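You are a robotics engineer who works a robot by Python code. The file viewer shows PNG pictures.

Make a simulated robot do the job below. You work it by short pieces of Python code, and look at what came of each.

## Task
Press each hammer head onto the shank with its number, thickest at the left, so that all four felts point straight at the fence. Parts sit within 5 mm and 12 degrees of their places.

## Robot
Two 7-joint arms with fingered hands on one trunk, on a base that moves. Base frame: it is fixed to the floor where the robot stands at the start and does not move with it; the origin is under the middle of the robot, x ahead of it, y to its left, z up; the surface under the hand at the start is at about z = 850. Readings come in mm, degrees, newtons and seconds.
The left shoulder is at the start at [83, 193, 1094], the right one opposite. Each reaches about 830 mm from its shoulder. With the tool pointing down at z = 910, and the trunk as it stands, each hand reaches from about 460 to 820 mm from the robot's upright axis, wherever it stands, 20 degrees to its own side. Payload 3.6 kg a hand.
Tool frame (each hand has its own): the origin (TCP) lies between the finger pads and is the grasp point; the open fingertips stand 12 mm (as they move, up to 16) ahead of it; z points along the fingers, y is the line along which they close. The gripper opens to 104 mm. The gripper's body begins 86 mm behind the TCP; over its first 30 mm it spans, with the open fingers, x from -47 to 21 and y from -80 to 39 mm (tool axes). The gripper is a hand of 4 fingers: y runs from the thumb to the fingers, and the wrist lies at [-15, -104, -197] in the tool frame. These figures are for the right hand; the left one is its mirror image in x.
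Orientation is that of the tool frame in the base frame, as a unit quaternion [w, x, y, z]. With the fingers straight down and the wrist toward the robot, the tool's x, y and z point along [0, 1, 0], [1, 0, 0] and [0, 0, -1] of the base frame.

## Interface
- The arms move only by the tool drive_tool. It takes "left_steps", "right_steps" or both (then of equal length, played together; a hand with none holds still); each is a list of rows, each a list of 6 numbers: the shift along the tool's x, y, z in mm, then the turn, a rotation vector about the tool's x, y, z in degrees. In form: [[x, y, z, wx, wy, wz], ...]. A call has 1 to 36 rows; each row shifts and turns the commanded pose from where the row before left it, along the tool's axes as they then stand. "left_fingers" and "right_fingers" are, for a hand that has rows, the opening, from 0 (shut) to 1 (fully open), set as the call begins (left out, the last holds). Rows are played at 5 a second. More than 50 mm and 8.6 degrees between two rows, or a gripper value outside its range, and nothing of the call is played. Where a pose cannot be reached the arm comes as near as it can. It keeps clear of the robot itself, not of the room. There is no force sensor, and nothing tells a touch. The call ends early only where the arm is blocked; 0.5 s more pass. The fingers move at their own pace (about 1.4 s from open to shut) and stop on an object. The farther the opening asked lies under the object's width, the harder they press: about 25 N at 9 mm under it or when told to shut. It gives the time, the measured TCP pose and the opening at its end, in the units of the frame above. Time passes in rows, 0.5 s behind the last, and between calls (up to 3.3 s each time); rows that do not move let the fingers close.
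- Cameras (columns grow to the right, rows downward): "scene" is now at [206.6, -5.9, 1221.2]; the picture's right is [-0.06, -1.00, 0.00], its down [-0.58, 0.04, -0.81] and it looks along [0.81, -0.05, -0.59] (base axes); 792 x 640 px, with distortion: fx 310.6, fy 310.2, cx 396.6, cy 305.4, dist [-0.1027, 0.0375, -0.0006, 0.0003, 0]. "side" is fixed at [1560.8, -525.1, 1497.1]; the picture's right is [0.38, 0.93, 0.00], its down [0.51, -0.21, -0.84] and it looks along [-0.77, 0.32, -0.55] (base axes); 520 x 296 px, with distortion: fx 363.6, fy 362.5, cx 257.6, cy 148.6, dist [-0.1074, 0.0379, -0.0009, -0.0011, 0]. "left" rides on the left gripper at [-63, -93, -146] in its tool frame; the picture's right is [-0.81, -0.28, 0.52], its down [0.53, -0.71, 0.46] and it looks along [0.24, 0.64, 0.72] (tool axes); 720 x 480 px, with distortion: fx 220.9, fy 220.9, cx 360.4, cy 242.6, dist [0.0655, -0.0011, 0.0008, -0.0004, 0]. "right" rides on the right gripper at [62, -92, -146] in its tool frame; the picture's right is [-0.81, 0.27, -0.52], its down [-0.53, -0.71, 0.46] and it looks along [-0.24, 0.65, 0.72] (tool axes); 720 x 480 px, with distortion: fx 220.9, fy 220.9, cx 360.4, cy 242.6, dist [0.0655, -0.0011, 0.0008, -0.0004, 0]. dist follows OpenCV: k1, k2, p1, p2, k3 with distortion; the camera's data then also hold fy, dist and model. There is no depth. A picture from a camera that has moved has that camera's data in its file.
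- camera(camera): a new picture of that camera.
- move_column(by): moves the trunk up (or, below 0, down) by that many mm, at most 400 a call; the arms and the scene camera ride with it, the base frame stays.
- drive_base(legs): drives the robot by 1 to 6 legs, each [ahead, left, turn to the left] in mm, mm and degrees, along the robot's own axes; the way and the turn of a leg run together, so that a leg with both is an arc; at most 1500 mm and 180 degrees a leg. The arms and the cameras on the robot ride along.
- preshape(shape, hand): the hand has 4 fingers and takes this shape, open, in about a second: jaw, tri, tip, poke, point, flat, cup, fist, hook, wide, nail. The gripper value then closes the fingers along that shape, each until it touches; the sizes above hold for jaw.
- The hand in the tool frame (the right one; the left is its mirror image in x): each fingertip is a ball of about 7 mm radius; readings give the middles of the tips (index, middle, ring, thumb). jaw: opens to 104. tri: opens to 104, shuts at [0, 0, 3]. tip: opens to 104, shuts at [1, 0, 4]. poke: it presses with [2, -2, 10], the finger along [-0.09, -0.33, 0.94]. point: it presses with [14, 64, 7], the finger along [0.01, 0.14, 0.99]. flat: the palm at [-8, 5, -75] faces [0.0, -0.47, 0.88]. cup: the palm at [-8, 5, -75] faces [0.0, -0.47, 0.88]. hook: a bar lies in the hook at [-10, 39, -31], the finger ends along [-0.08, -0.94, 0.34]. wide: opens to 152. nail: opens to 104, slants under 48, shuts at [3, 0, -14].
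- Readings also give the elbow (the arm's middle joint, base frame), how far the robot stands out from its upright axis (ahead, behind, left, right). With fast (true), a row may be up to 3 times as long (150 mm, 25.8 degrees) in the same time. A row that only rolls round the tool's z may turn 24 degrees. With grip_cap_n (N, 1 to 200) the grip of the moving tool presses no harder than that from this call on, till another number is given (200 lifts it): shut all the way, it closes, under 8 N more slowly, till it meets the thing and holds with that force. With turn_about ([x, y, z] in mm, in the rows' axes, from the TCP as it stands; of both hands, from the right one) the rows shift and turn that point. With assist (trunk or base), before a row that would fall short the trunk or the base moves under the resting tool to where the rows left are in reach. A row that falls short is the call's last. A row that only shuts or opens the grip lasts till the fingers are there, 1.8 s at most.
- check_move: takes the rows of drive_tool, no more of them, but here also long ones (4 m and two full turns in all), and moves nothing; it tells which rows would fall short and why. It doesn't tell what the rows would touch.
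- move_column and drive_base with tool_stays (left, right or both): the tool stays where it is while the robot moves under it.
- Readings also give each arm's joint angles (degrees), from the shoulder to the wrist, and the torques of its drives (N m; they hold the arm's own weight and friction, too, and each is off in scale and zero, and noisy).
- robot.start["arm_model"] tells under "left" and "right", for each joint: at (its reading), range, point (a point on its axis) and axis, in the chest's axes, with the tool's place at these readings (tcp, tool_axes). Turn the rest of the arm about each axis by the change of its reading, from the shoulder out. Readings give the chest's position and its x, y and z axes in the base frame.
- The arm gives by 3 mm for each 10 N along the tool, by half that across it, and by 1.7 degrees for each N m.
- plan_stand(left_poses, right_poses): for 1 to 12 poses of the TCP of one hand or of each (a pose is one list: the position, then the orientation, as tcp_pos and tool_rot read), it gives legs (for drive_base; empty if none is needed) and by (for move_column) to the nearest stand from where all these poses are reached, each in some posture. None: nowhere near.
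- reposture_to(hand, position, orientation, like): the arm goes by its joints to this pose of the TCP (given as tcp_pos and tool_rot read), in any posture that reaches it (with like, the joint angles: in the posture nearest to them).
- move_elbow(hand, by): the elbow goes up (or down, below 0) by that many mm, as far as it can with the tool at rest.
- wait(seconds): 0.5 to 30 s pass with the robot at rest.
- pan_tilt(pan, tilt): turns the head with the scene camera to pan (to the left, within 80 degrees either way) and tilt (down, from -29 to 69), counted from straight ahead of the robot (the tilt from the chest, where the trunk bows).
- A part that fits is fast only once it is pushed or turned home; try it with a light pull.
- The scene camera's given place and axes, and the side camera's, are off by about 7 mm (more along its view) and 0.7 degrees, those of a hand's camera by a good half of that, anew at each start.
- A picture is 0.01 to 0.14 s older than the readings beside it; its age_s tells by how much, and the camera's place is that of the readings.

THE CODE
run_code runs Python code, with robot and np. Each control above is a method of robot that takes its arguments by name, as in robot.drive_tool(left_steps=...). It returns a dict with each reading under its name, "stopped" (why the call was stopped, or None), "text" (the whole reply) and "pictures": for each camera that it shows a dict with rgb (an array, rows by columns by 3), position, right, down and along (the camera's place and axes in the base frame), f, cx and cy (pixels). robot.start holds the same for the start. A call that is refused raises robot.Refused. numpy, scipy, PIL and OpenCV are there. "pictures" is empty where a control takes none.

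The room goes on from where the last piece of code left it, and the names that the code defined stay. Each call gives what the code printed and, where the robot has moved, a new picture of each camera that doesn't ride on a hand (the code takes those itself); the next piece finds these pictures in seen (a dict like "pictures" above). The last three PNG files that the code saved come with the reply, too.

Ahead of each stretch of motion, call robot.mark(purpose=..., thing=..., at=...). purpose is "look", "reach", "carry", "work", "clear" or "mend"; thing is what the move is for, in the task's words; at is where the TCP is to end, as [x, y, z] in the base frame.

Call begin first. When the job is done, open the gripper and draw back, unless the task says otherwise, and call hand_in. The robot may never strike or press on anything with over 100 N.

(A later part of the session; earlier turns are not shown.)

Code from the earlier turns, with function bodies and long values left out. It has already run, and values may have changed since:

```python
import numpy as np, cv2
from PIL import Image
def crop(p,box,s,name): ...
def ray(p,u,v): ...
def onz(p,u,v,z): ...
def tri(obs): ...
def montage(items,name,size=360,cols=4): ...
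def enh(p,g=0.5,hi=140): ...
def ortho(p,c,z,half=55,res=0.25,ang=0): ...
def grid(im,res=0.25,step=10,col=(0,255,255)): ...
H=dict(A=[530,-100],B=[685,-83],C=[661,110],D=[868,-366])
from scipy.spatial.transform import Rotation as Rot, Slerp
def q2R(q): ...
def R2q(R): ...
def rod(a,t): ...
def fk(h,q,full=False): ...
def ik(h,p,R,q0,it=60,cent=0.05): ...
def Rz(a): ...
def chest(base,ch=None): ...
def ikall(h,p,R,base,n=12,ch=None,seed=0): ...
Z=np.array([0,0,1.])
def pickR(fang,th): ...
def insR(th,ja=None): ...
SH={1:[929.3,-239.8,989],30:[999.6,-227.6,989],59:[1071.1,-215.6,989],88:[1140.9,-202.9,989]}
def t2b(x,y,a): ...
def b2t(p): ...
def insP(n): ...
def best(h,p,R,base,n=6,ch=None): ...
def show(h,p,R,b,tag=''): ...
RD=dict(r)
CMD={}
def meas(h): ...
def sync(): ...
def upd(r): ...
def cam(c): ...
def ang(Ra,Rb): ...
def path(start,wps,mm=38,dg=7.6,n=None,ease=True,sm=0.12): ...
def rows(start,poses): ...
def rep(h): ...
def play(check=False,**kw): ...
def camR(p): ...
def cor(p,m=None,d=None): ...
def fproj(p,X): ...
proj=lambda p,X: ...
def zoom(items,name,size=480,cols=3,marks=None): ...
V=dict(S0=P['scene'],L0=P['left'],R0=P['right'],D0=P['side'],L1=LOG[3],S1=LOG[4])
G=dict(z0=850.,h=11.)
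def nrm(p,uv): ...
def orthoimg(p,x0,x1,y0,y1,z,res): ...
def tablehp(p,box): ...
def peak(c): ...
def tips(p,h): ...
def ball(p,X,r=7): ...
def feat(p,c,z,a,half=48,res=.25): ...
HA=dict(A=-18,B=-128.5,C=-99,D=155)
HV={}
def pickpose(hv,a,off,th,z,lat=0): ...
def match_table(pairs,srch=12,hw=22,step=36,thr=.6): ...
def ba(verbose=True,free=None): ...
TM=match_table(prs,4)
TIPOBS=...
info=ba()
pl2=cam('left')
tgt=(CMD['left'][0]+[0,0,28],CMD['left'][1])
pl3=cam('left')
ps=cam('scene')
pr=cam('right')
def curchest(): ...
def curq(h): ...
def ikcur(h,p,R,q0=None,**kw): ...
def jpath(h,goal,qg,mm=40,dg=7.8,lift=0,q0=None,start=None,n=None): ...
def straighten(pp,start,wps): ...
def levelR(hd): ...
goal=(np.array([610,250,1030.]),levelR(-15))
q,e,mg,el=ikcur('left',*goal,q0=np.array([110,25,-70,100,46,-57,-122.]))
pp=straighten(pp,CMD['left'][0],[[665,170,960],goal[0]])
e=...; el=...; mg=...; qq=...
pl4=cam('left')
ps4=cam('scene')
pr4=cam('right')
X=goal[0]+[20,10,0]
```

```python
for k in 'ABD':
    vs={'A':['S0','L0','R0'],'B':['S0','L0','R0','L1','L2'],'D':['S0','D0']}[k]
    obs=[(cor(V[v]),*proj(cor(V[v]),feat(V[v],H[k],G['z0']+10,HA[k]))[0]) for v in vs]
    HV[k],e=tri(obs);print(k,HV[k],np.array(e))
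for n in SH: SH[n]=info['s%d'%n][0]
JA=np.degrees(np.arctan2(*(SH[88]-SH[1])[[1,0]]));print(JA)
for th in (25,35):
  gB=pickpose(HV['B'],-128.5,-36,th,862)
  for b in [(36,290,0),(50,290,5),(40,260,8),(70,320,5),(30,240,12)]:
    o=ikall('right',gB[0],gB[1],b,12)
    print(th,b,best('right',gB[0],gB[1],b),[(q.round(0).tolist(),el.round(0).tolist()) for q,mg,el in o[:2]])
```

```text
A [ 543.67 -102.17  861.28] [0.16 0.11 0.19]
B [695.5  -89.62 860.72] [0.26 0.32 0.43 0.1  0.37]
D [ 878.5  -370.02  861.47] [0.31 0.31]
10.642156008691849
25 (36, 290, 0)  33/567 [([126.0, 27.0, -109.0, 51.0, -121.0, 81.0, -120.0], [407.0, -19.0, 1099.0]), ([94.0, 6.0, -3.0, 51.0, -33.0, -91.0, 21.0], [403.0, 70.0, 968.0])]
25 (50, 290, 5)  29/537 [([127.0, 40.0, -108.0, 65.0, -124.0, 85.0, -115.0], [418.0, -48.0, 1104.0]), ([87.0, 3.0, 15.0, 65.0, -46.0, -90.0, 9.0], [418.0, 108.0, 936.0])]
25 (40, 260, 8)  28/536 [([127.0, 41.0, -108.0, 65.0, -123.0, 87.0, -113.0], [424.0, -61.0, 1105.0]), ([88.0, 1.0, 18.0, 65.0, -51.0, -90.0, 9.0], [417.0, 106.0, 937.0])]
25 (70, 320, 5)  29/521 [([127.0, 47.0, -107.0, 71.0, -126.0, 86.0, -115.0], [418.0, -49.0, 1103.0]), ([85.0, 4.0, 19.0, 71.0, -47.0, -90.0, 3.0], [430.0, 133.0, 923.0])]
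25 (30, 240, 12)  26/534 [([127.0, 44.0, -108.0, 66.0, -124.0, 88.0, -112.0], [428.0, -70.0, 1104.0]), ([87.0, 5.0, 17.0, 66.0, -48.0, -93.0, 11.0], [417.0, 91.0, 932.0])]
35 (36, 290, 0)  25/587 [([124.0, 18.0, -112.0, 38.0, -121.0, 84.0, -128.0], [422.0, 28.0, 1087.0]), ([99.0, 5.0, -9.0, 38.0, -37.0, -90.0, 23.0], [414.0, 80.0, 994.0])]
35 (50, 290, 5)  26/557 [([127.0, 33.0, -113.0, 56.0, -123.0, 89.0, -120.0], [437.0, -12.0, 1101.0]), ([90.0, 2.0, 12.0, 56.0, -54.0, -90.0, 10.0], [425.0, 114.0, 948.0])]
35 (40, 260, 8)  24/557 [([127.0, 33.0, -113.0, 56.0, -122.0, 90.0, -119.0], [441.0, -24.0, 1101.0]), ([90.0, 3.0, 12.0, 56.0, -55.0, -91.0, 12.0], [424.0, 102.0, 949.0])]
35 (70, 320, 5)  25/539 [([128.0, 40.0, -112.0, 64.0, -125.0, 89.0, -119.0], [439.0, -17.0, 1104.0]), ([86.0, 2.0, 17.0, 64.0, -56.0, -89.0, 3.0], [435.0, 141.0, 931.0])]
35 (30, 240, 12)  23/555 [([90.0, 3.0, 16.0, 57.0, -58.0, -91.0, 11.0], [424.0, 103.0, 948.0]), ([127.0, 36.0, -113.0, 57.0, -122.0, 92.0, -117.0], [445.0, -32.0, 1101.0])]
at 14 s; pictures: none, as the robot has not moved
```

```python
thB=30;gB=pickpose(HV['B'],-128.5,-36,thB,862)
robot.mark(purpose='reach',thing='hammer head 1',at=gB[0].tolist())
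r=upd(robot.drive_base(legs=[[28,288,4]]));print(r['text'])
r=upd(robot.preshape(shape='tip',hand='right'));sync()
V['S3']=cam('scene');V['R1']=cam('right')
hovB=(gB[0]+[0,0,55],gB[1])
q,e,mg,el=ikcur('right',*hovB,q0=np.array([120,33,-100,60,55,-85,60.]));print(q,e,mg,el)
cp,cR=curchest();q0=curq('right')
for t in np.linspace(0,1,9):
    p,R,pts,_=fk('right',q0+(q-q0)*t,True);print((cR@p+cp).round(0),(cR@R)[:,2],(cR@pts[5]+cp).round(0),(cR@pts[3]+cp).round(0))
pp=path(CMD['right'],[hovB]);print(len(pp));play(check=True,right=pp)
crop(V['R1'],(0,0,720,480),2,'a.png')
```

```text
time: 17.1
left_tcp_pos: [609.2, 578.0, 1029.7]
left_tool_rot: [-0.45, 0.449, -0.545, 0.547]
left_finger_gap: 7.5
left_shape: tip
left_fingertips: [[-4.3, 7.2, 3.6], [8.9, -1.8, -58.7], [25.1, -4.2, -66.0], [-4.5, -14.0, 3.1]]
left_joint angles: [102.5, 70.0, -58.5, 120.5, 59.6, -59.9, -141.7]
left_joint torques: [9.25, 2.45, 4.75, -0.35, -0.43, 0.8, -0.13]
left_elbow: [193.4, 775.9, 1062.9]
right_tcp_pos: [475.2, 54.6, 1089.5]
right_tool_rot: [0.0, 0.681, 0.733, 0.0]
right_finger_gap: 103.7
right_shape: jaw
right_fingertips: [[5.9, 58.5, 3.1], [-11.3, 58.2, 4.2], [-28.2, 58.1, 0.0], [-0.3, -59.2, 2.2]]
right_joint angles: [35.5, 122.9, 22.0, 125.3, 103.9, -61.6, 47.7]
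right_joint torques: [5.42, 7.88, 5.28, -3.07, -0.51, 0.44, 0.11]
right_elbow: [152.8, -155.5, 1271.5]
trunk travel left (down, up): [-326.0, 210.0]
robot x, y, heading: [16.6, 285.5, 4.0]
stands out: [627.0, 279.0, 549.0, 528.0]
chest position: [83.3, 290.5, 1105.9]
chest axes: [[0.8372, 0.0611, -0.5435], [-0.0724, 0.9974, 0.0006], [0.5421, 0.0389, 0.8394]]
head pan, tilt: [-3.6, 35.9]
[120.69  27.74 -83.6   43.74  38.47 -93.01  45.95] 2.746136511503588e-13 21.99136807534248 [ 410.49    1.67 1086.6 ]
[ 474.   56. 1090.] [ 0. -0. -1.] [ 371.   33. 1287.] [ 151. -154. 1274.]
[ 512.  -46. 1095.] [ 0.09  0.13 -0.99] [ 389.  -66. 1281.] [ 136. -189. 1214.]
[ 536. -128. 1053.] [ 0.11  0.23 -0.97] [ 411. -146. 1239.] [ 143. -207. 1150.]
[ 559. -170.  981.] [ 0.07  0.3  -0.95] [ 448. -189. 1175.] [ 172. -208. 1091.]
[ 587. -169.  905.] [-0.04  0.33 -0.94] [ 501. -189. 1110.] [ 218. -191. 1047.]
[ 618. -140.  847.] [-0.17  0.28 -0.94] [ 561. -149. 1063.] [ 274. -159. 1023.]
[ 651. -104.  824.] [-0.28  0.13 -0.95] [ 618.  -83. 1044.] [ 331. -114. 1024.]
[685. -76. 844.] [-0.34 -0.11 -0.94] [ 663.   -5. 1055.] [ 379.  -59. 1047.]
[719. -59. 917.] [-0.31 -0.39 -0.87] [ 691.   73. 1095.] [ 410.    2. 1087.]
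10
right hand would fall short: row 10 (row 10: joint 2 at its end (1 is at the shoulder); short by 16.0 mm and 3.0 degrees; another posture of the arm reaches the last pose; with assist the robot looks for a place from which the rows are in reach)
right fingertips at the last pose, as now bent (base frame): [[764.0, -97.0, 915.0], [726.0, -47.0, 959.0], [717.0, -52.0, 975.0], [673.0, -23.0, 916.0]]
at 18 s; pictures: scene, side, a.png
```

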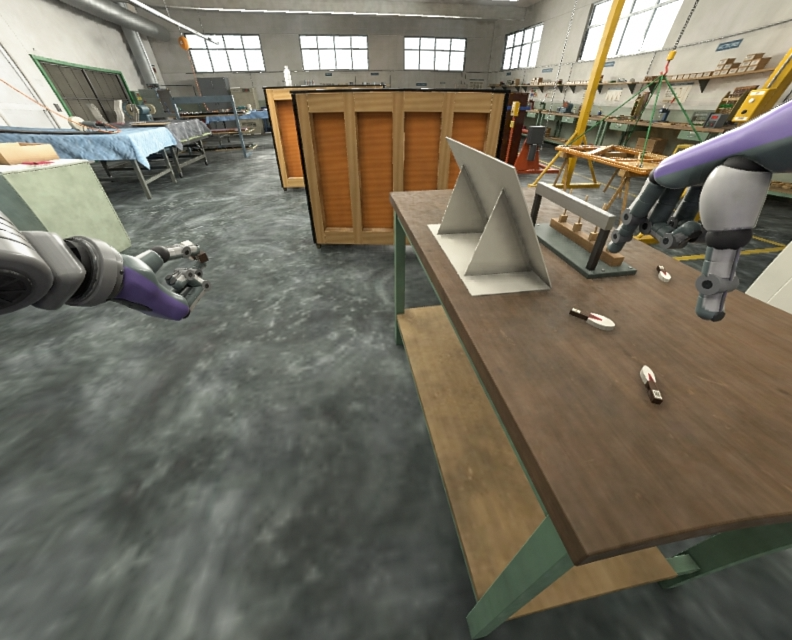

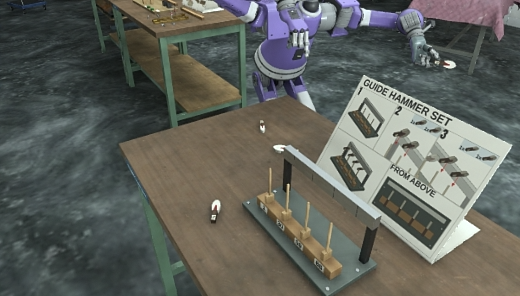

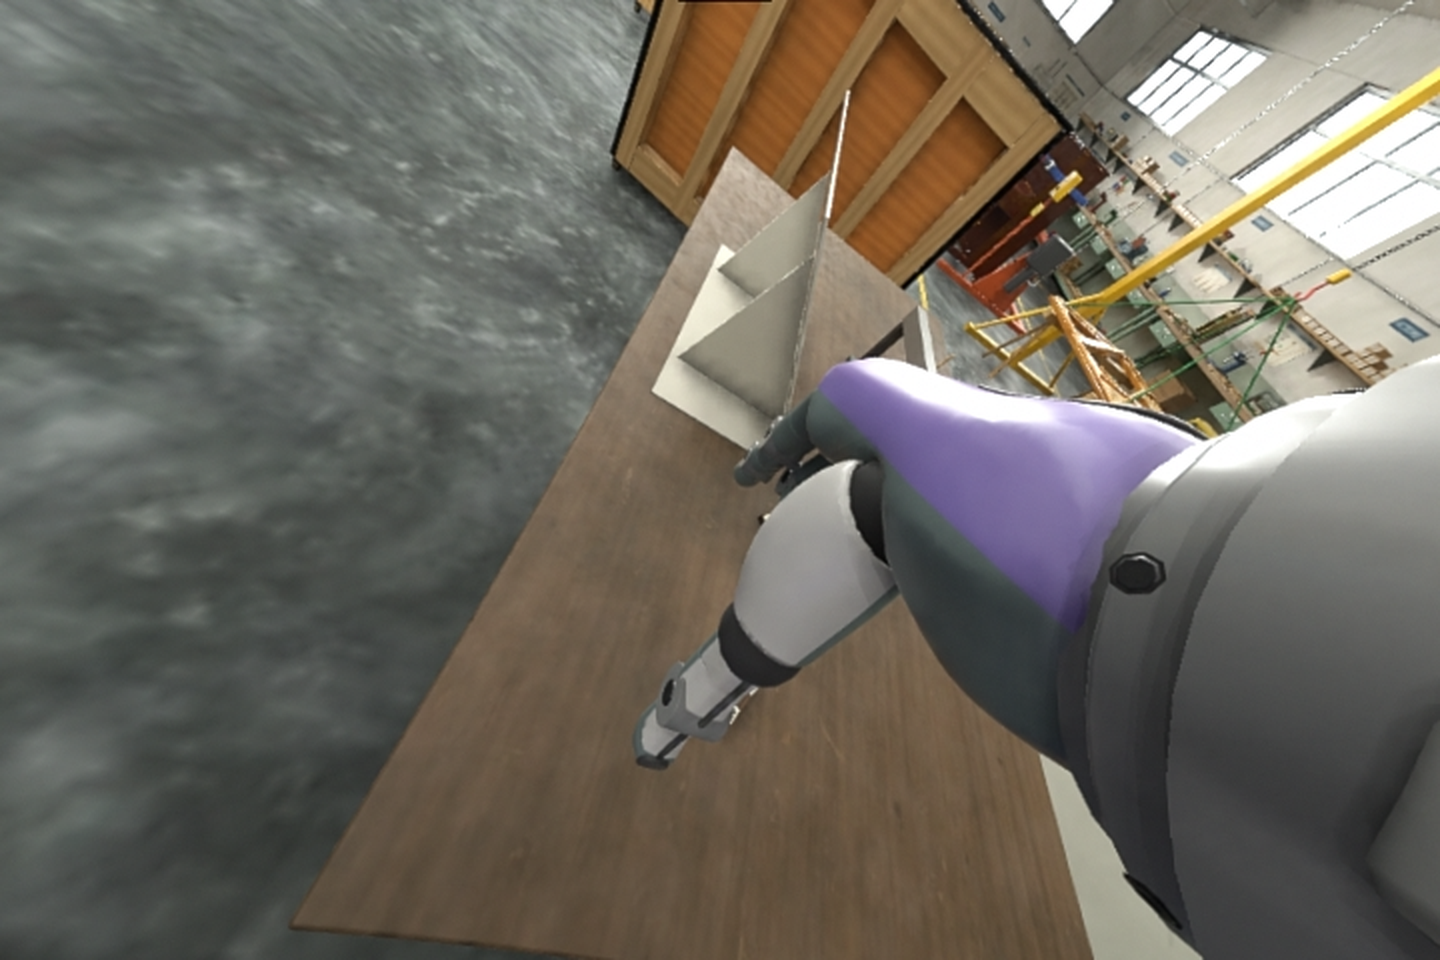

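```python
mid=(np.array([665,-60,985.]),gB[1])
q,e,mg,el=ikcur('right',*mid,q0=np.array([120,40,-85,70,45,-95,55.]));print(q,e,mg,el)
for t in np.linspace(0,1,9):
    p,R,pts,_=fk('right',q0+(q-q0)*t,True);print((cR@p+cp).round(0),(cR@pts[5]+cp).round(0))
try:
    r=upd(robot.reposture_to(hand='right',position=mid[0].tolist(),orientation=R2q(mid[1]),like=q.tolist()))
    CMD['right']=mid;print(r['time'],r['stopped']);rep('right');rep('left')
    V['R2']=cam('right');crop(V['R2'],(0,0,720,480),2,'a.png')
except robot.Refused as ex: print(ex)
```

```text
[ 133.7    39.85  -95.96   68.6    51.46 -103.36   53.69] 2.0096329842837968e-13 11.640469158527935 [ 379.41  -58.85 1139.94]
[ 474.   56. 1090.] [ 371.   33. 1287.]
[ 495.  -35. 1087.] [ 381.  -53. 1278.]
[ 507. -100. 1049.] [ 397. -119. 1243.]
[ 524. -128.  993.] [ 428. -152. 1194.]
[ 547. -123.  938.] [ 475. -148. 1148.]
[ 576. -100.  901.] [ 527. -113. 1119.]
[606. -75. 891.] [ 576.  -55. 1112.]
[637. -61. 917.] [ 614.   10. 1128.]
[665. -60. 985.] [ 637.   72. 1163.]
21.9 None
right tcp [665.3 -60.  983.3] err [ 0.3  0.  -1.7] ang 0.29 gap 99.0 q [133.0, 40.0, -95.0, 69.0, 51.0, -103.0, 54.0] elbow [381.1, -60.1, 1142.4] tips [-0.4, 57.9, 2.0] [0.1, -60.1, 2.8] tq [15.66, -0.57, 6.05, 0.39, -0.8, -0.09, 0.12]
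left tcp [ 607.5  579.8 1028.1] err [0.1 0.  0.2] ang 0.19 gap 7.0 q [101.0, 70.0, -57.0, 120.0, 59.0, -60.0, -142.0] elbow [190.6, 778.9, 1061.8] tips [-1.6, 7.2, 4.8] [-4.5, -14.0, 3.1] tq [9.17, 2.98, 4.59, -0.24, -0.3, 0.88, -0.18]
at 22 s; pictures: scene, side, a.png
```

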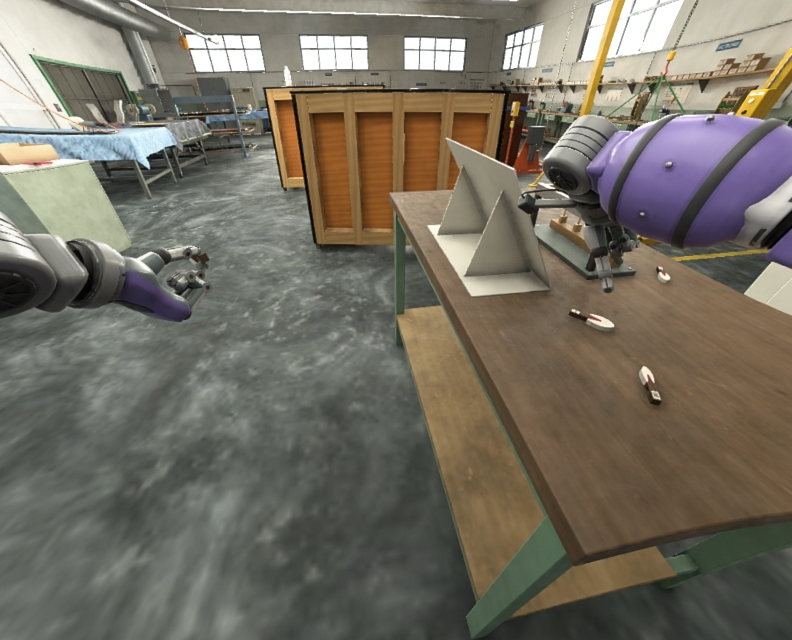

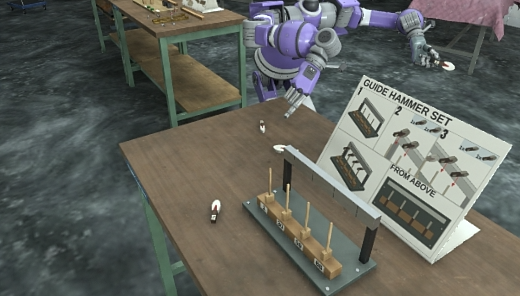

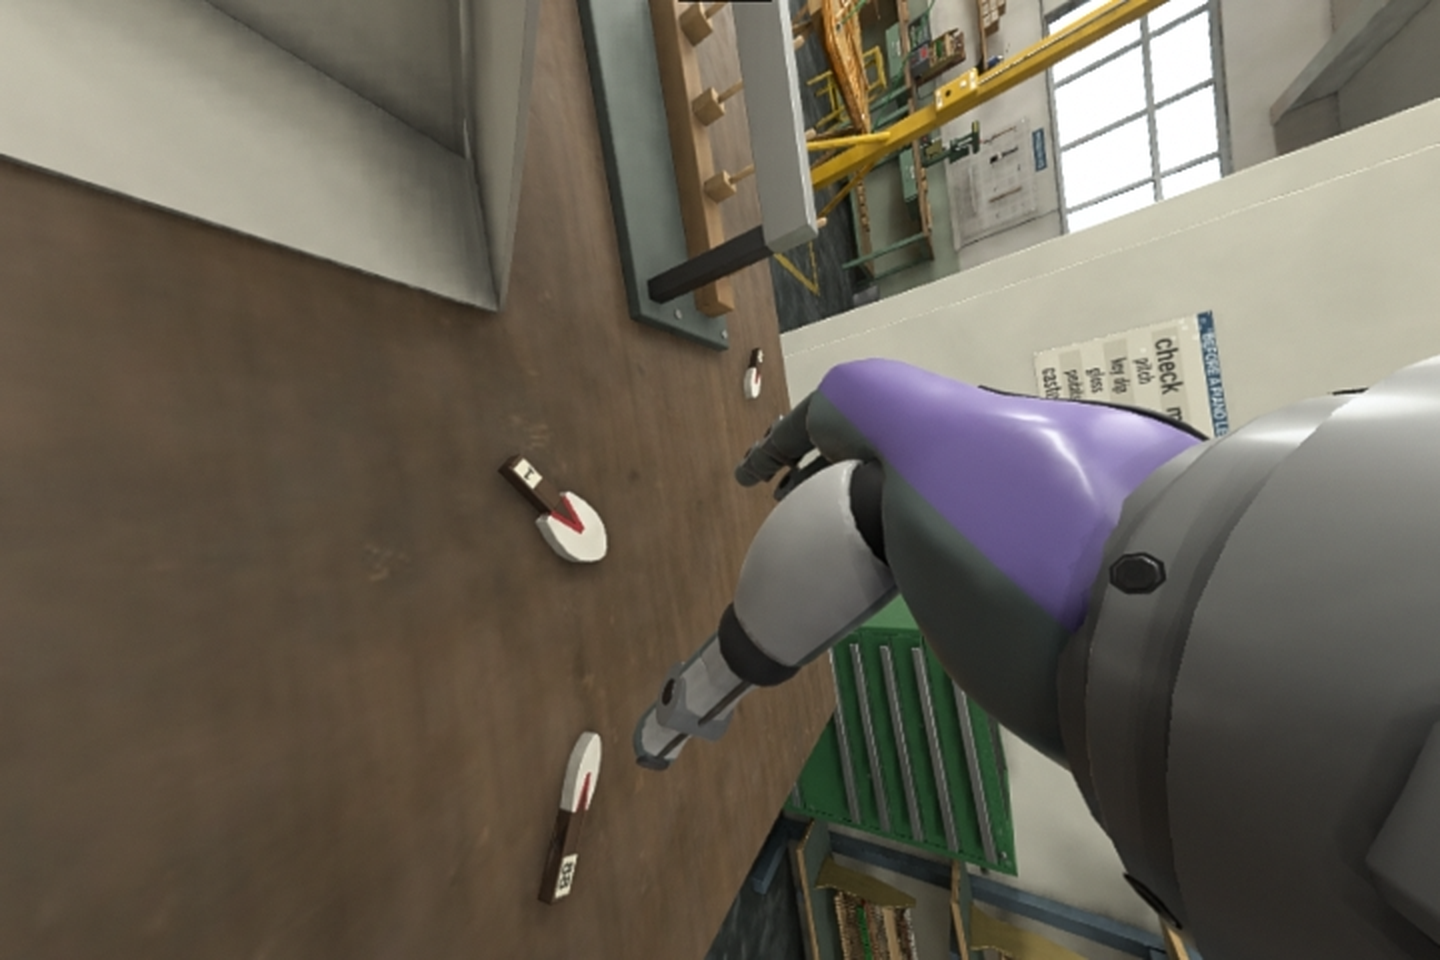

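```python
TM.update(match_table([('R2','L0'),('R2','S0'),('R2','L1'),('R2','L2'),('R2','R0'),('R1','S0'),('R1','R0'),('R1','L0'),('S3','S0'),('S3','L0'),('S3','R0')],8))
TIPOBS+= [('R2','right',(374.5,236.2),1.2)]
info=ba()
for k in 'ABD':
    vs={'A':['S0','L0','R0','R2'],'B':['S0','L0','R0','L1','L2','R2','S3'],'D':['S0','D0','S3']}[k]
    obs=[(cor(V[v]),*proj(cor(V[v]),feat(V[v],H[k],G['z0']+10,HA[k]))[0]) for v in vs]
    HV[k],e=tri(obs);print(k,HV[k],np.array(e))
def plane(p,o,e1,e2,w,h,res=.1,interp=cv2.INTER_CUBIC):
    gx=(np.arange(int(w/res))+.5)*res-w/2;gy=-((np.arange(int(h/res))+.5)*res-h/2);U,W=np.meshgrid(gx,gy)
    X=np.array(o)+U.reshape(-1,1)*e1+W.reshape(-1,1)*e2
    uv=fproj(p,X).reshape(*U.shape,2).astype(np.float32)
    return cv2.remap(p['rgb'].astype(np.float32),uv[...,0],uv[...,1],interp)
def sideview(v,hv,a,res=.05,hi=75):
    f=Rz(a)[:,0];b=np.cross(Z,f)
    im=plane(cor(v),hv-25*f+6.5*b-5*Z,f,Z,60,22,res)
    im=(np.clip((im-10)/hi,0,1)*255).astype(np.uint8)
    return grid(im,res,5)
Image.fromarray(np.vstack([sideview(V[k],HV['A'],-18) for k in('L0','R2','S3')])).save('a.png')
for uv in [(508,436),(400,405),(395,395)]: print(onz(cor(V['R2']),*uv,0))
```

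```text
R2 L0 63; R2 S0 75; R2 L1 67; R2 L2 55; R2 R0 77; R1 S0 101; R1 R0 74; R1 L0 35; S3 S0 121; S3 L0 77; S3 R0 115; 
z0 850.82 +- 0.86 tipoff [ 0.58 -0.83 -0.03]
left [-4.99 -1.57  3.1   0.22 -0.05  0.15] [0.82 0.99 0.89 0.05 0.06 0.07]
right [ 1.87  0.5   1.28  0.19 -0.14 -0.04] [0.75 0.98 0.92 0.06 0.05 0.06]
scene [ 0.62 -5.22  3.92  0.2  -0.07  0.1 ] [0.74 1.07 1.09 0.04 0.07 0.06]
side [-0.48  1.74  6.01 -0.32 -0.38 -0.02] [1.35 0.86 2.18 0.03 0.06 0.04]
s1 (array([ 941.41, -247.84,  992.97]), 0.21)
s30 (array([1009.67, -234.54,  992.72]), 0.19)
s59 (array([1078.77, -222.12,  992.88]), 0.45)
s88 (array([1146.2 , -209.11,  991.29]), 0.58)
f1 (array([ 882.29, -168.49, 1000.61]), 0.84)
f2 (array([ 878.59, -166.98,  971.15]), 0.12)
('tip', 'L1', 'left') [-0.67 -0.14]
('tip', 'S1', 'left') [-0.1   0.65]
('tip', 'L2', 'left') [-0.23 -1.15]
('tip', 'S2', 'left') [ 0.13 -0.15]
('tip', 'R0', 'right') [0.44 0.62]
('tip', 'S0', 'right') [0.32 0.62]
('tip', 'R2', 'right') [-2.06 -0.4 ]
A [ 545.13 -102.58  860.75] [0.32 0.2  0.12 0.49]
B [696.85 -88.56 860.05] [0.66 0.27 0.39 0.32 0.78 0.76 0.51]
D [ 879.22 -369.65  860.86] [0.07 0.52 0.48]
[ -8341.51 -16265.1       0.  ]
[ -658.33 -2310.21     0.  ]
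[ -525.24 -2209.15     0.  ]
at 22 s; pictures: a.png
```

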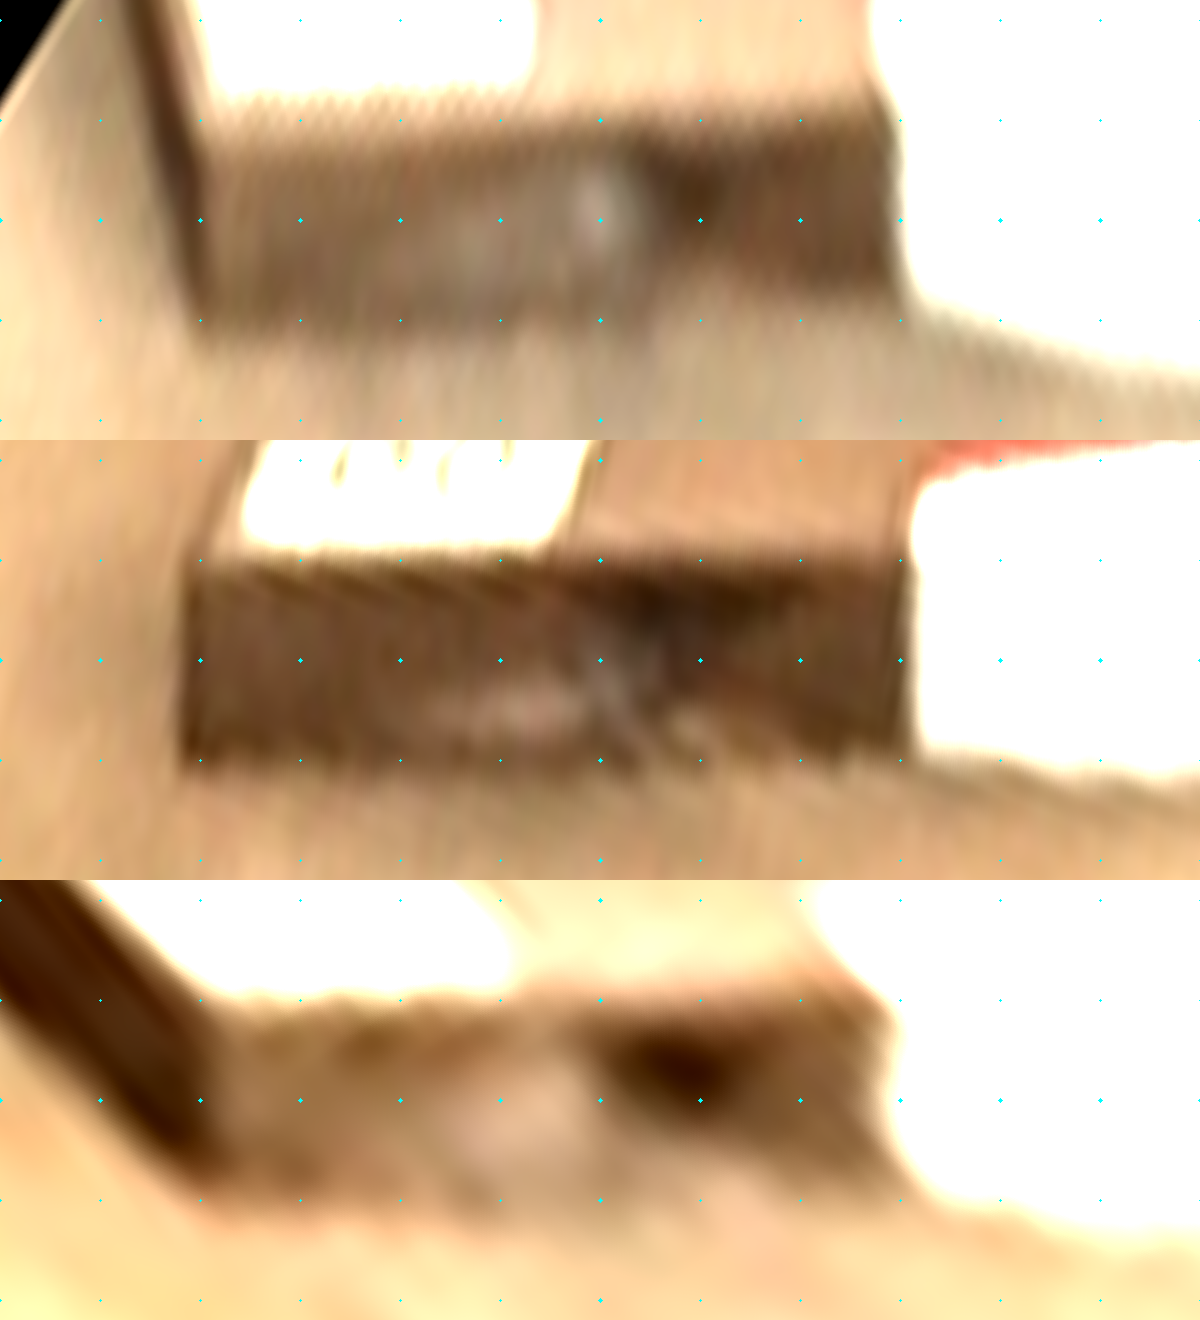

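```python
gB=pickpose(HV['B'],-128.5,-37,thB,862);print(gB[0])
hovB=(gB[0]+[0,0,22],gB[1])
pp=path(CMD['right'],[(gB[0]+[-6,0,55],gB[1]),hovB],mm=26)
play(check=True,right=pp)
r=play(right=pp,right_fingers=0.32)
V['R3']=cam('right');V['S4']=cam('scene')
TM.update(match_table([('R3','L0'),('R3','S0'),('R3','R2'),('R3','L2'),('S4','S3'),('R3','S4')],6))
crop(V['R3'],(0,0,720,480),2,'a.png')
zoom([(cor(V['R3']),(335,280),45),(cor(V['S4']),(580,305),35)],'b.png',700)
```

```text
[721.44 -57.65 862.  ]
every row is in reach
right fingertips at the last pose, as now bent (base frame): [[766.0, -95.0, 882.0], [728.0, -43.0, 929.0], [720.0, -49.0, 944.0], [674.0, -21.0, 882.0]]
t 23.6 rows 6 stopped None chest [82.7, 290.4, 1109.1]
right tcp [721.5 -58.6 884.9] err [ 0.06 -0.95  0.9 ] ang 0.26 gap 33.8 q [121.0, 27.0, -95.0, 42.0, 47.0, -87.0, 51.0] elbow [410.8, 5.3, 1084.0] tips [0.3, 21.9, 4.2] [-1.1, -24.7, 2.5] tq [17.76, 0.77, 4.03, 0.79, -0.86, -0.07, 0.2]
R3 L0 16; R3 S0 26; R3 R2 20; R3 L2 15; S4 S3 90; R3 S4 11;
at 24 s; pictures: scene, side, a.png, b.png
```

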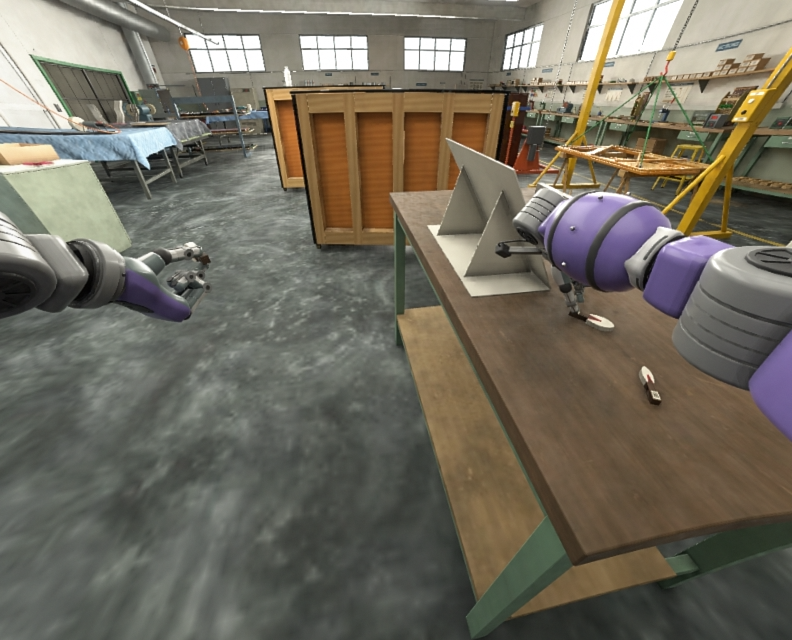

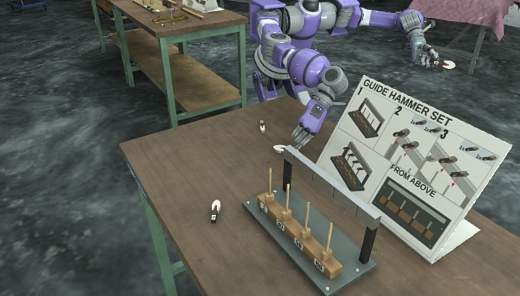

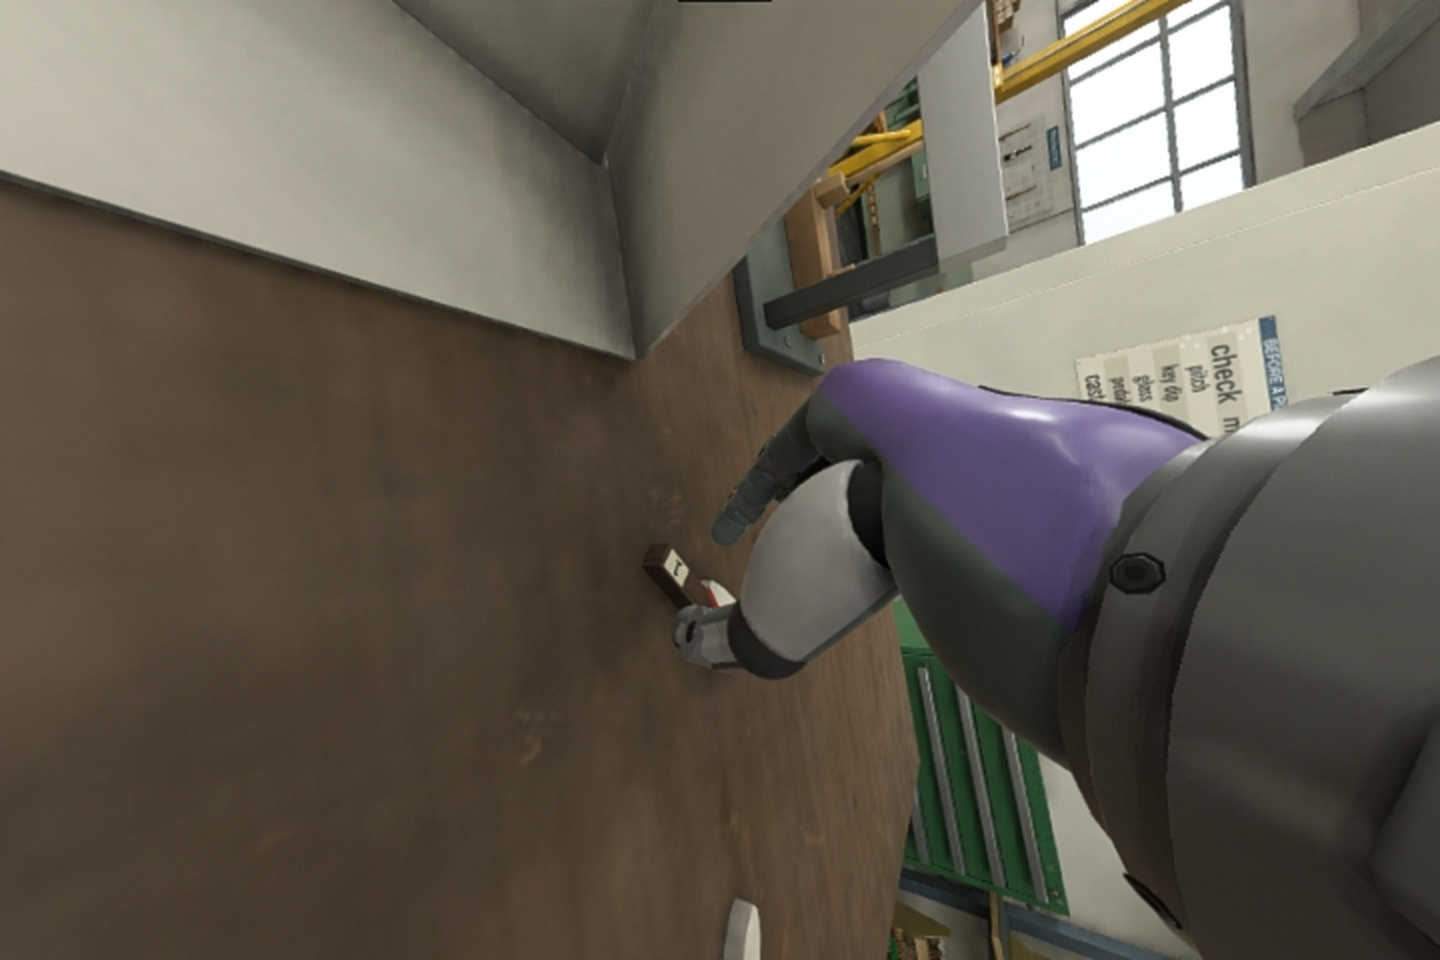

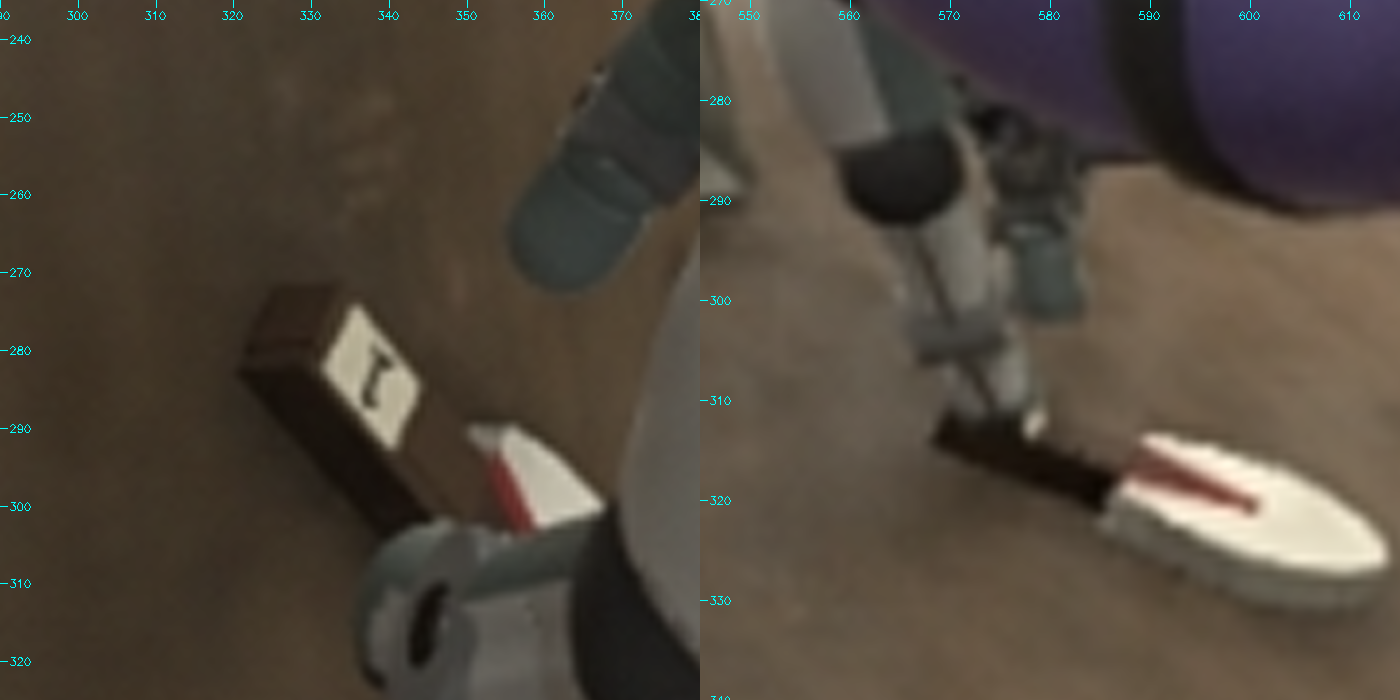

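```python
TIPOBS+= [('R3','right',(362.8,265.3),1.0)]
info=ba(False)
def label(p,c,z,a,half=14,res=.2):
    f=Rz(a)[:,0];b=np.cross(Z,f);im=plane(p,np.r_[c[:2],z],f,b,2*half,2*half*.8,res).mean(2)
    t=(np.percentile(im,97)+np.percentile(im,30))/2;m=(im>t).astype(np.uint8)
    cs,_=cv2.findContours(m,cv2.RETR_EXTERNAL,cv2.CHAIN_APPROX_NONE);cs=max(cs,key=cv2.contourArea);hull=cv2.convexHull(np.vstack([k for k in _c(m)]))
    M=cv2.moments(hull);u=(M['m10']/M['m00']+.5)*res-half;v=-((M['m01']/M['m00']+.5)*res-half*.8)
    return np.r_[c[:2],z]+u*f+v*b,M['m00']*res*res
def _c(m):
    cs,_=cv2.findContours(m,cv2.RETR_EXTERNAL,cv2.CHAIN_APPROX_NONE);A=max(cv2.contourArea(k) for k in cs);return [k for k in cs if cv2.contourArea(k)>.25*A]
c0=HV['B']-38.5*Rz(-128.5)[:,0];obs=[]
for v in ['S0','L0','R0','L1','L2','R2','R3','S3']:
    X,A=label(cor(V[v]),c0,G['z0']+10,-128.5);print(v,X,round(A));obs.append((cor(V[v]),*proj(cor(V[v]),X)[0]))
LB,e=tri(obs);print(LB,e,np.degrees(np.arctan2(*(HV['B']-LB)[[1,0]])))
print(V['R3']['d'])
```

```text
z0 850.56 +- 0.80 tipoff [ 0.51 -0.48 -0.09]
left [-5.12 -1.8   3.5   0.21 -0.07  0.13] [0.79 0.97 0.84 0.05 0.06 0.06]
right [ 2.34  0.26  1.82  0.2  -0.13 -0.04] [0.7  0.95 0.82 0.06 0.05 0.05]
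scene [ 0.85 -5.39  4.37  0.2  -0.09  0.08] [0.69 1.04 1.   0.04 0.06 0.05]
side [ 0.13  2.34  5.08 -0.32 -0.41 -0.04] [1.25 0.77 1.93 0.03 0.06 0.04]
S0 [723.76 -61.9  860.56] 150
L0 [723.55 -62.08 860.56] 166
R0 [723.7  -61.45 860.56] 151
L1 [723.22 -62.72 860.56] 171
L2 [723.57 -62.94 860.56] 176
R2 [723.06 -62.38 860.56] 149
R3 [722.88 -62.8  860.56] 152
S3 [724.   -62.62 860.56] 168
[722.87 -61.79 861.34] [0.1251773076231654, 0.1089266479818124, 0.04137627171196894, 0.14639495126917415, 0.06430491904231549, 0.03637811672699485, 0.03642950411607771, 0.05085218195603316] -134.1754612228122
[ 1.07  0.16  0.6  -0.03  0.08  0.06]
at 24 s; pictures: none, as the robot has not moved
```

```python
a=-131;f=Rz(a)[:,0];b=np.cross(Z,f);LB=np.array([723.2,-62.5,G['z0']+10])
ims=[grid(np.clip(plane(cor(V[v]),LB+32*f,f,b,100,44,.125),0,255).astype(np.uint8),.125) for v in('L0','L2','R2','R3','S3','S0')]
Image.fromarray(np.vstack([np.hstack(ims[i:i+2]) for i in(0,2,4)])).save('a.png')
```

```text
at 24 s; pictures: a.png
```

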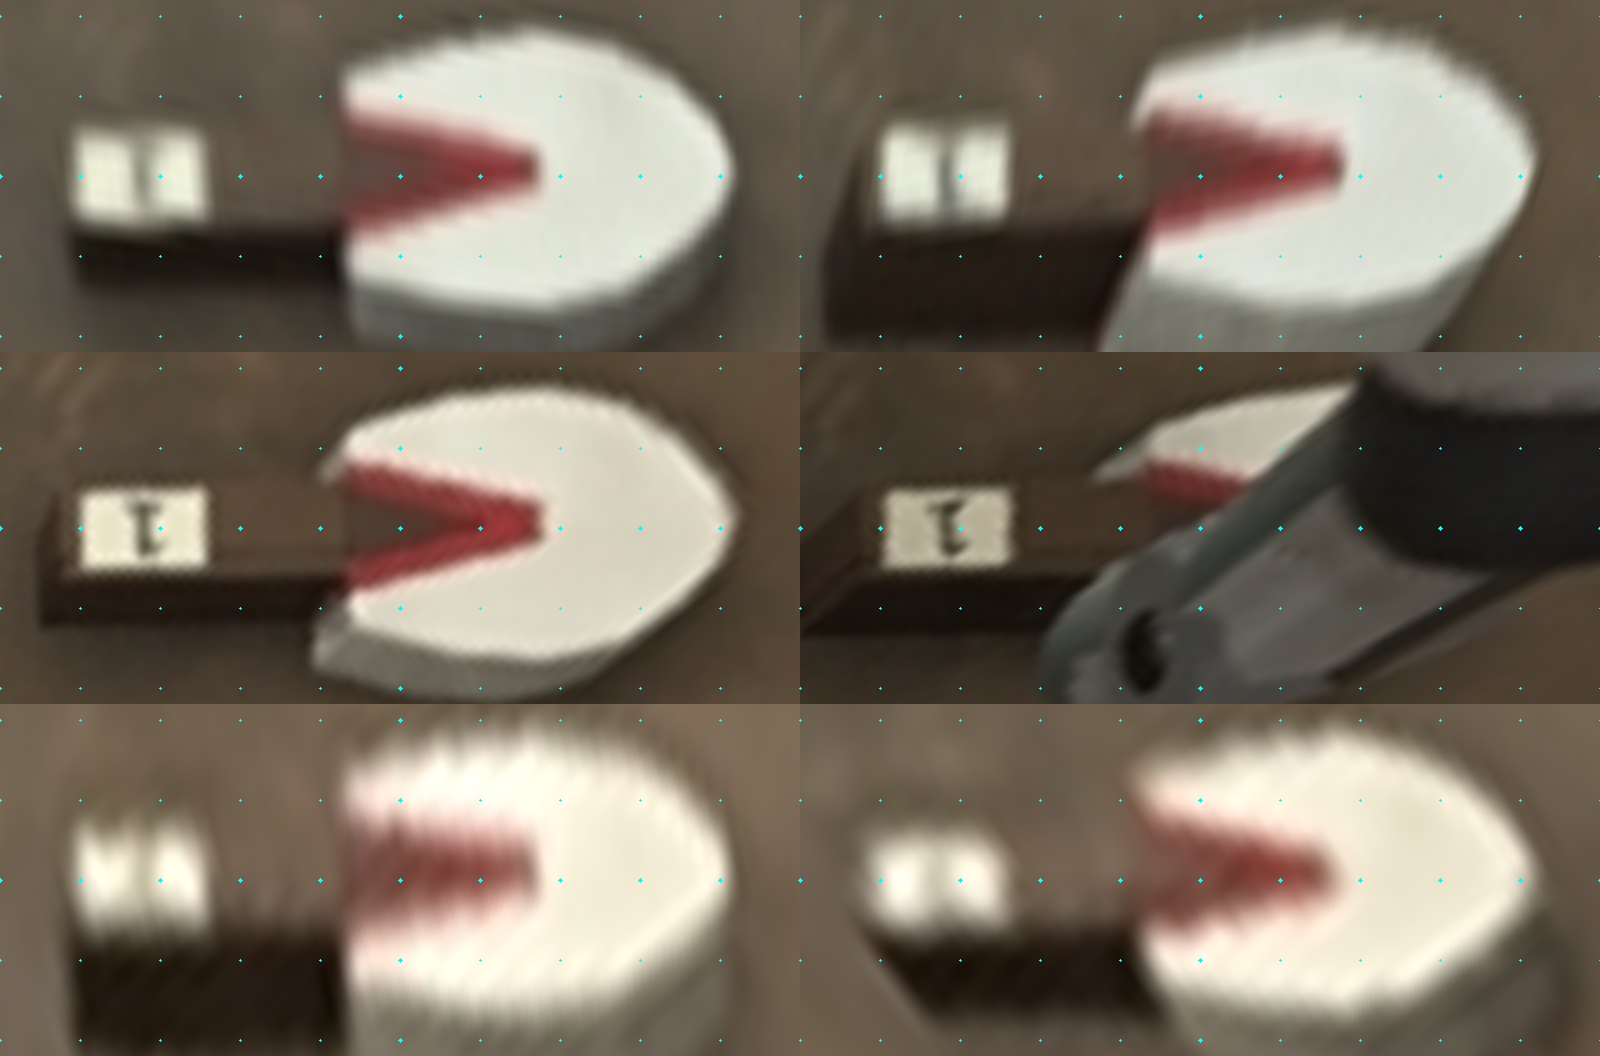

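```python
gB=pickpose(LB,-130.2,0.3,thB,861.0,1.5)
robot.mark(purpose='reach',thing='hammer head 1',at=gB[0].tolist())
r=play(right=path(CMD['right'],[gB],mm=10))
pa=cam('right');sa=cam('scene')
zoom([(cor(pa),(345,280),45),(cor(sa),(580,312),30)],'a.png',700)
```

```text
t 24.8 rows 4 stopped None chest [82.4, 290.4, 1109.2]
right tcp [724.7 -61.1 862.7] err [-1.07  0.69  1.7 ] ang 0.46 gap 30.1 q [118.0, 23.0, -94.0, 34.0, 46.0, -84.0, 50.0] elbow [417.0, 25.0, 1073.0] tips [0.1, 23.3, 3.1] [-0.3, -24.8, 3.1] tq [16.94, 0.23, 3.32, 0.51, -0.6, 0.16, 0.17]
at 25 s; pictures: scene, side, a.png
```

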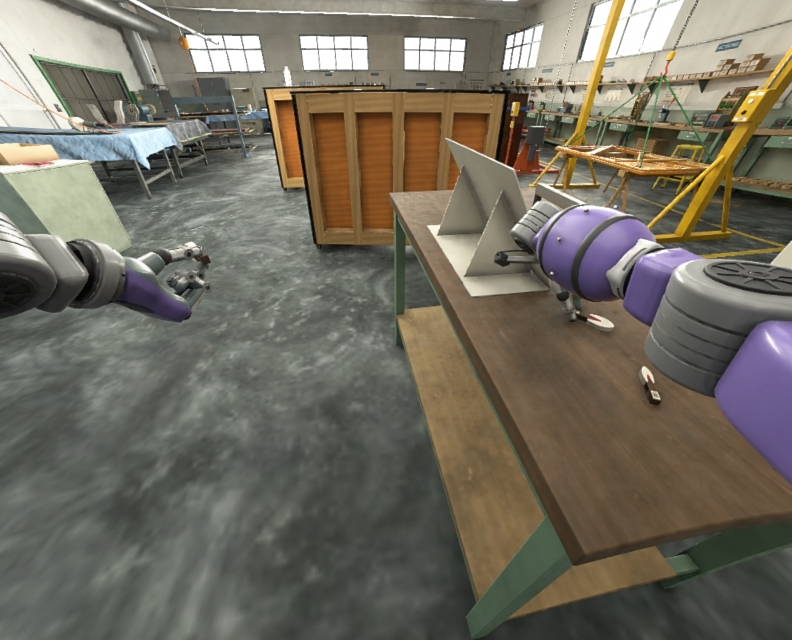

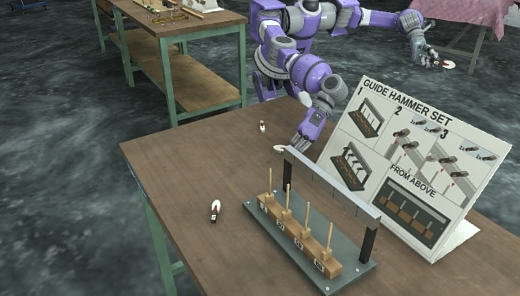

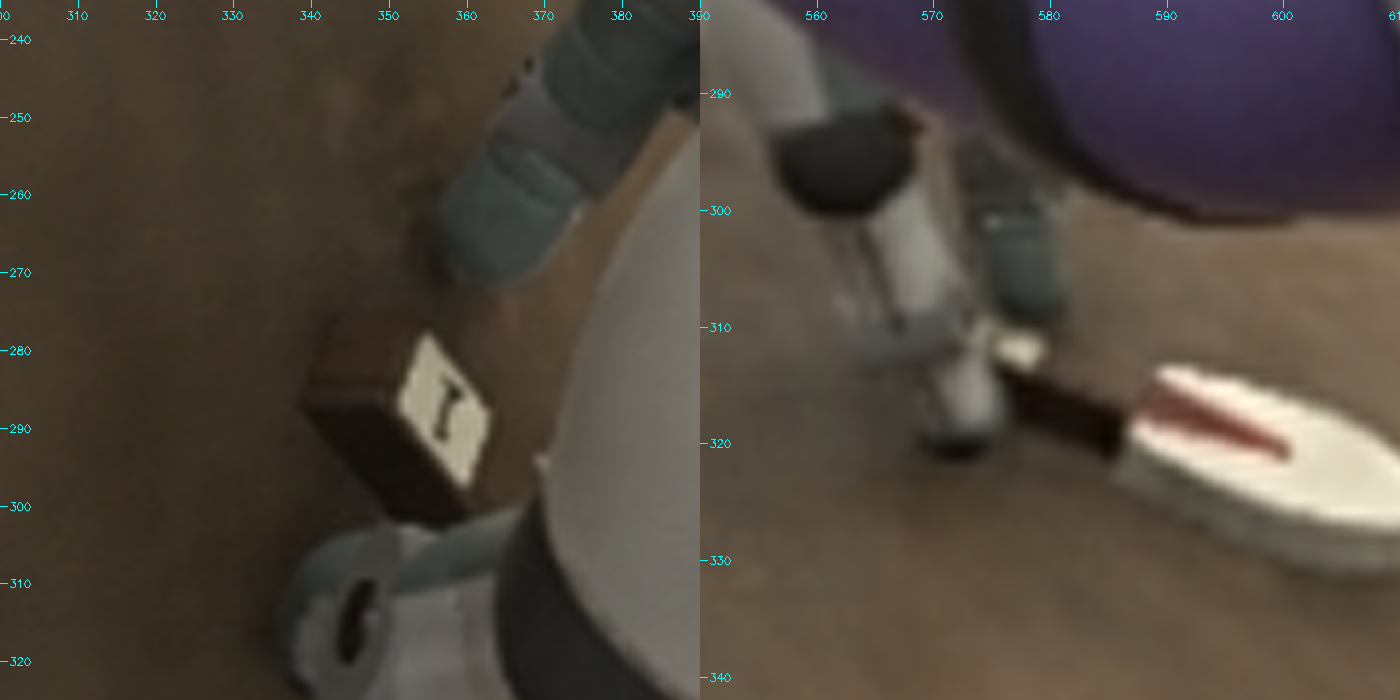

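```python
c=CMD['right']
r=play(right=[c,c,c],right_fingers=0.0)
pb=cam('right');sb=cam('scene')
ok=4<RD['right_finger_gap']<13
if ok:
    robot.mark(purpose='carry',thing='hammer head 1',at=(c[0]+[0,0,28]).tolist())
    r=play(right=path(c,[(c[0]+[-4,0,28],c[1])],n=4))
pc_=cam('right');sc=cam('scene')
zoom([(cor(pb),(350,285),40),(cor(sb),(585,312),30),(cor(pc_),(350,285),40),(cor(sc),(590,305),30)],'a.png',650,2)
```

```text
t 25.9 rows 3 stopped None chest [82.5, 290.6, 1109.2]
right tcp [727.2 -62.1 863. ] err [ 1.43 -0.31  2.  ] ang 0.33 gap 3.1 q [118.0, 23.0, -94.0, 34.0, 46.0, -84.0, 50.0] elbow [417.0, 25.0, 1073.0] tips [0.5, 12.2, 5.0] [-0.4, -12.3, 3.3] tq [15.92, -0.04, 3.11, 0.53, -0.06, -0.22, 0.14]
at 26 s; pictures: scene, side, a.png
```

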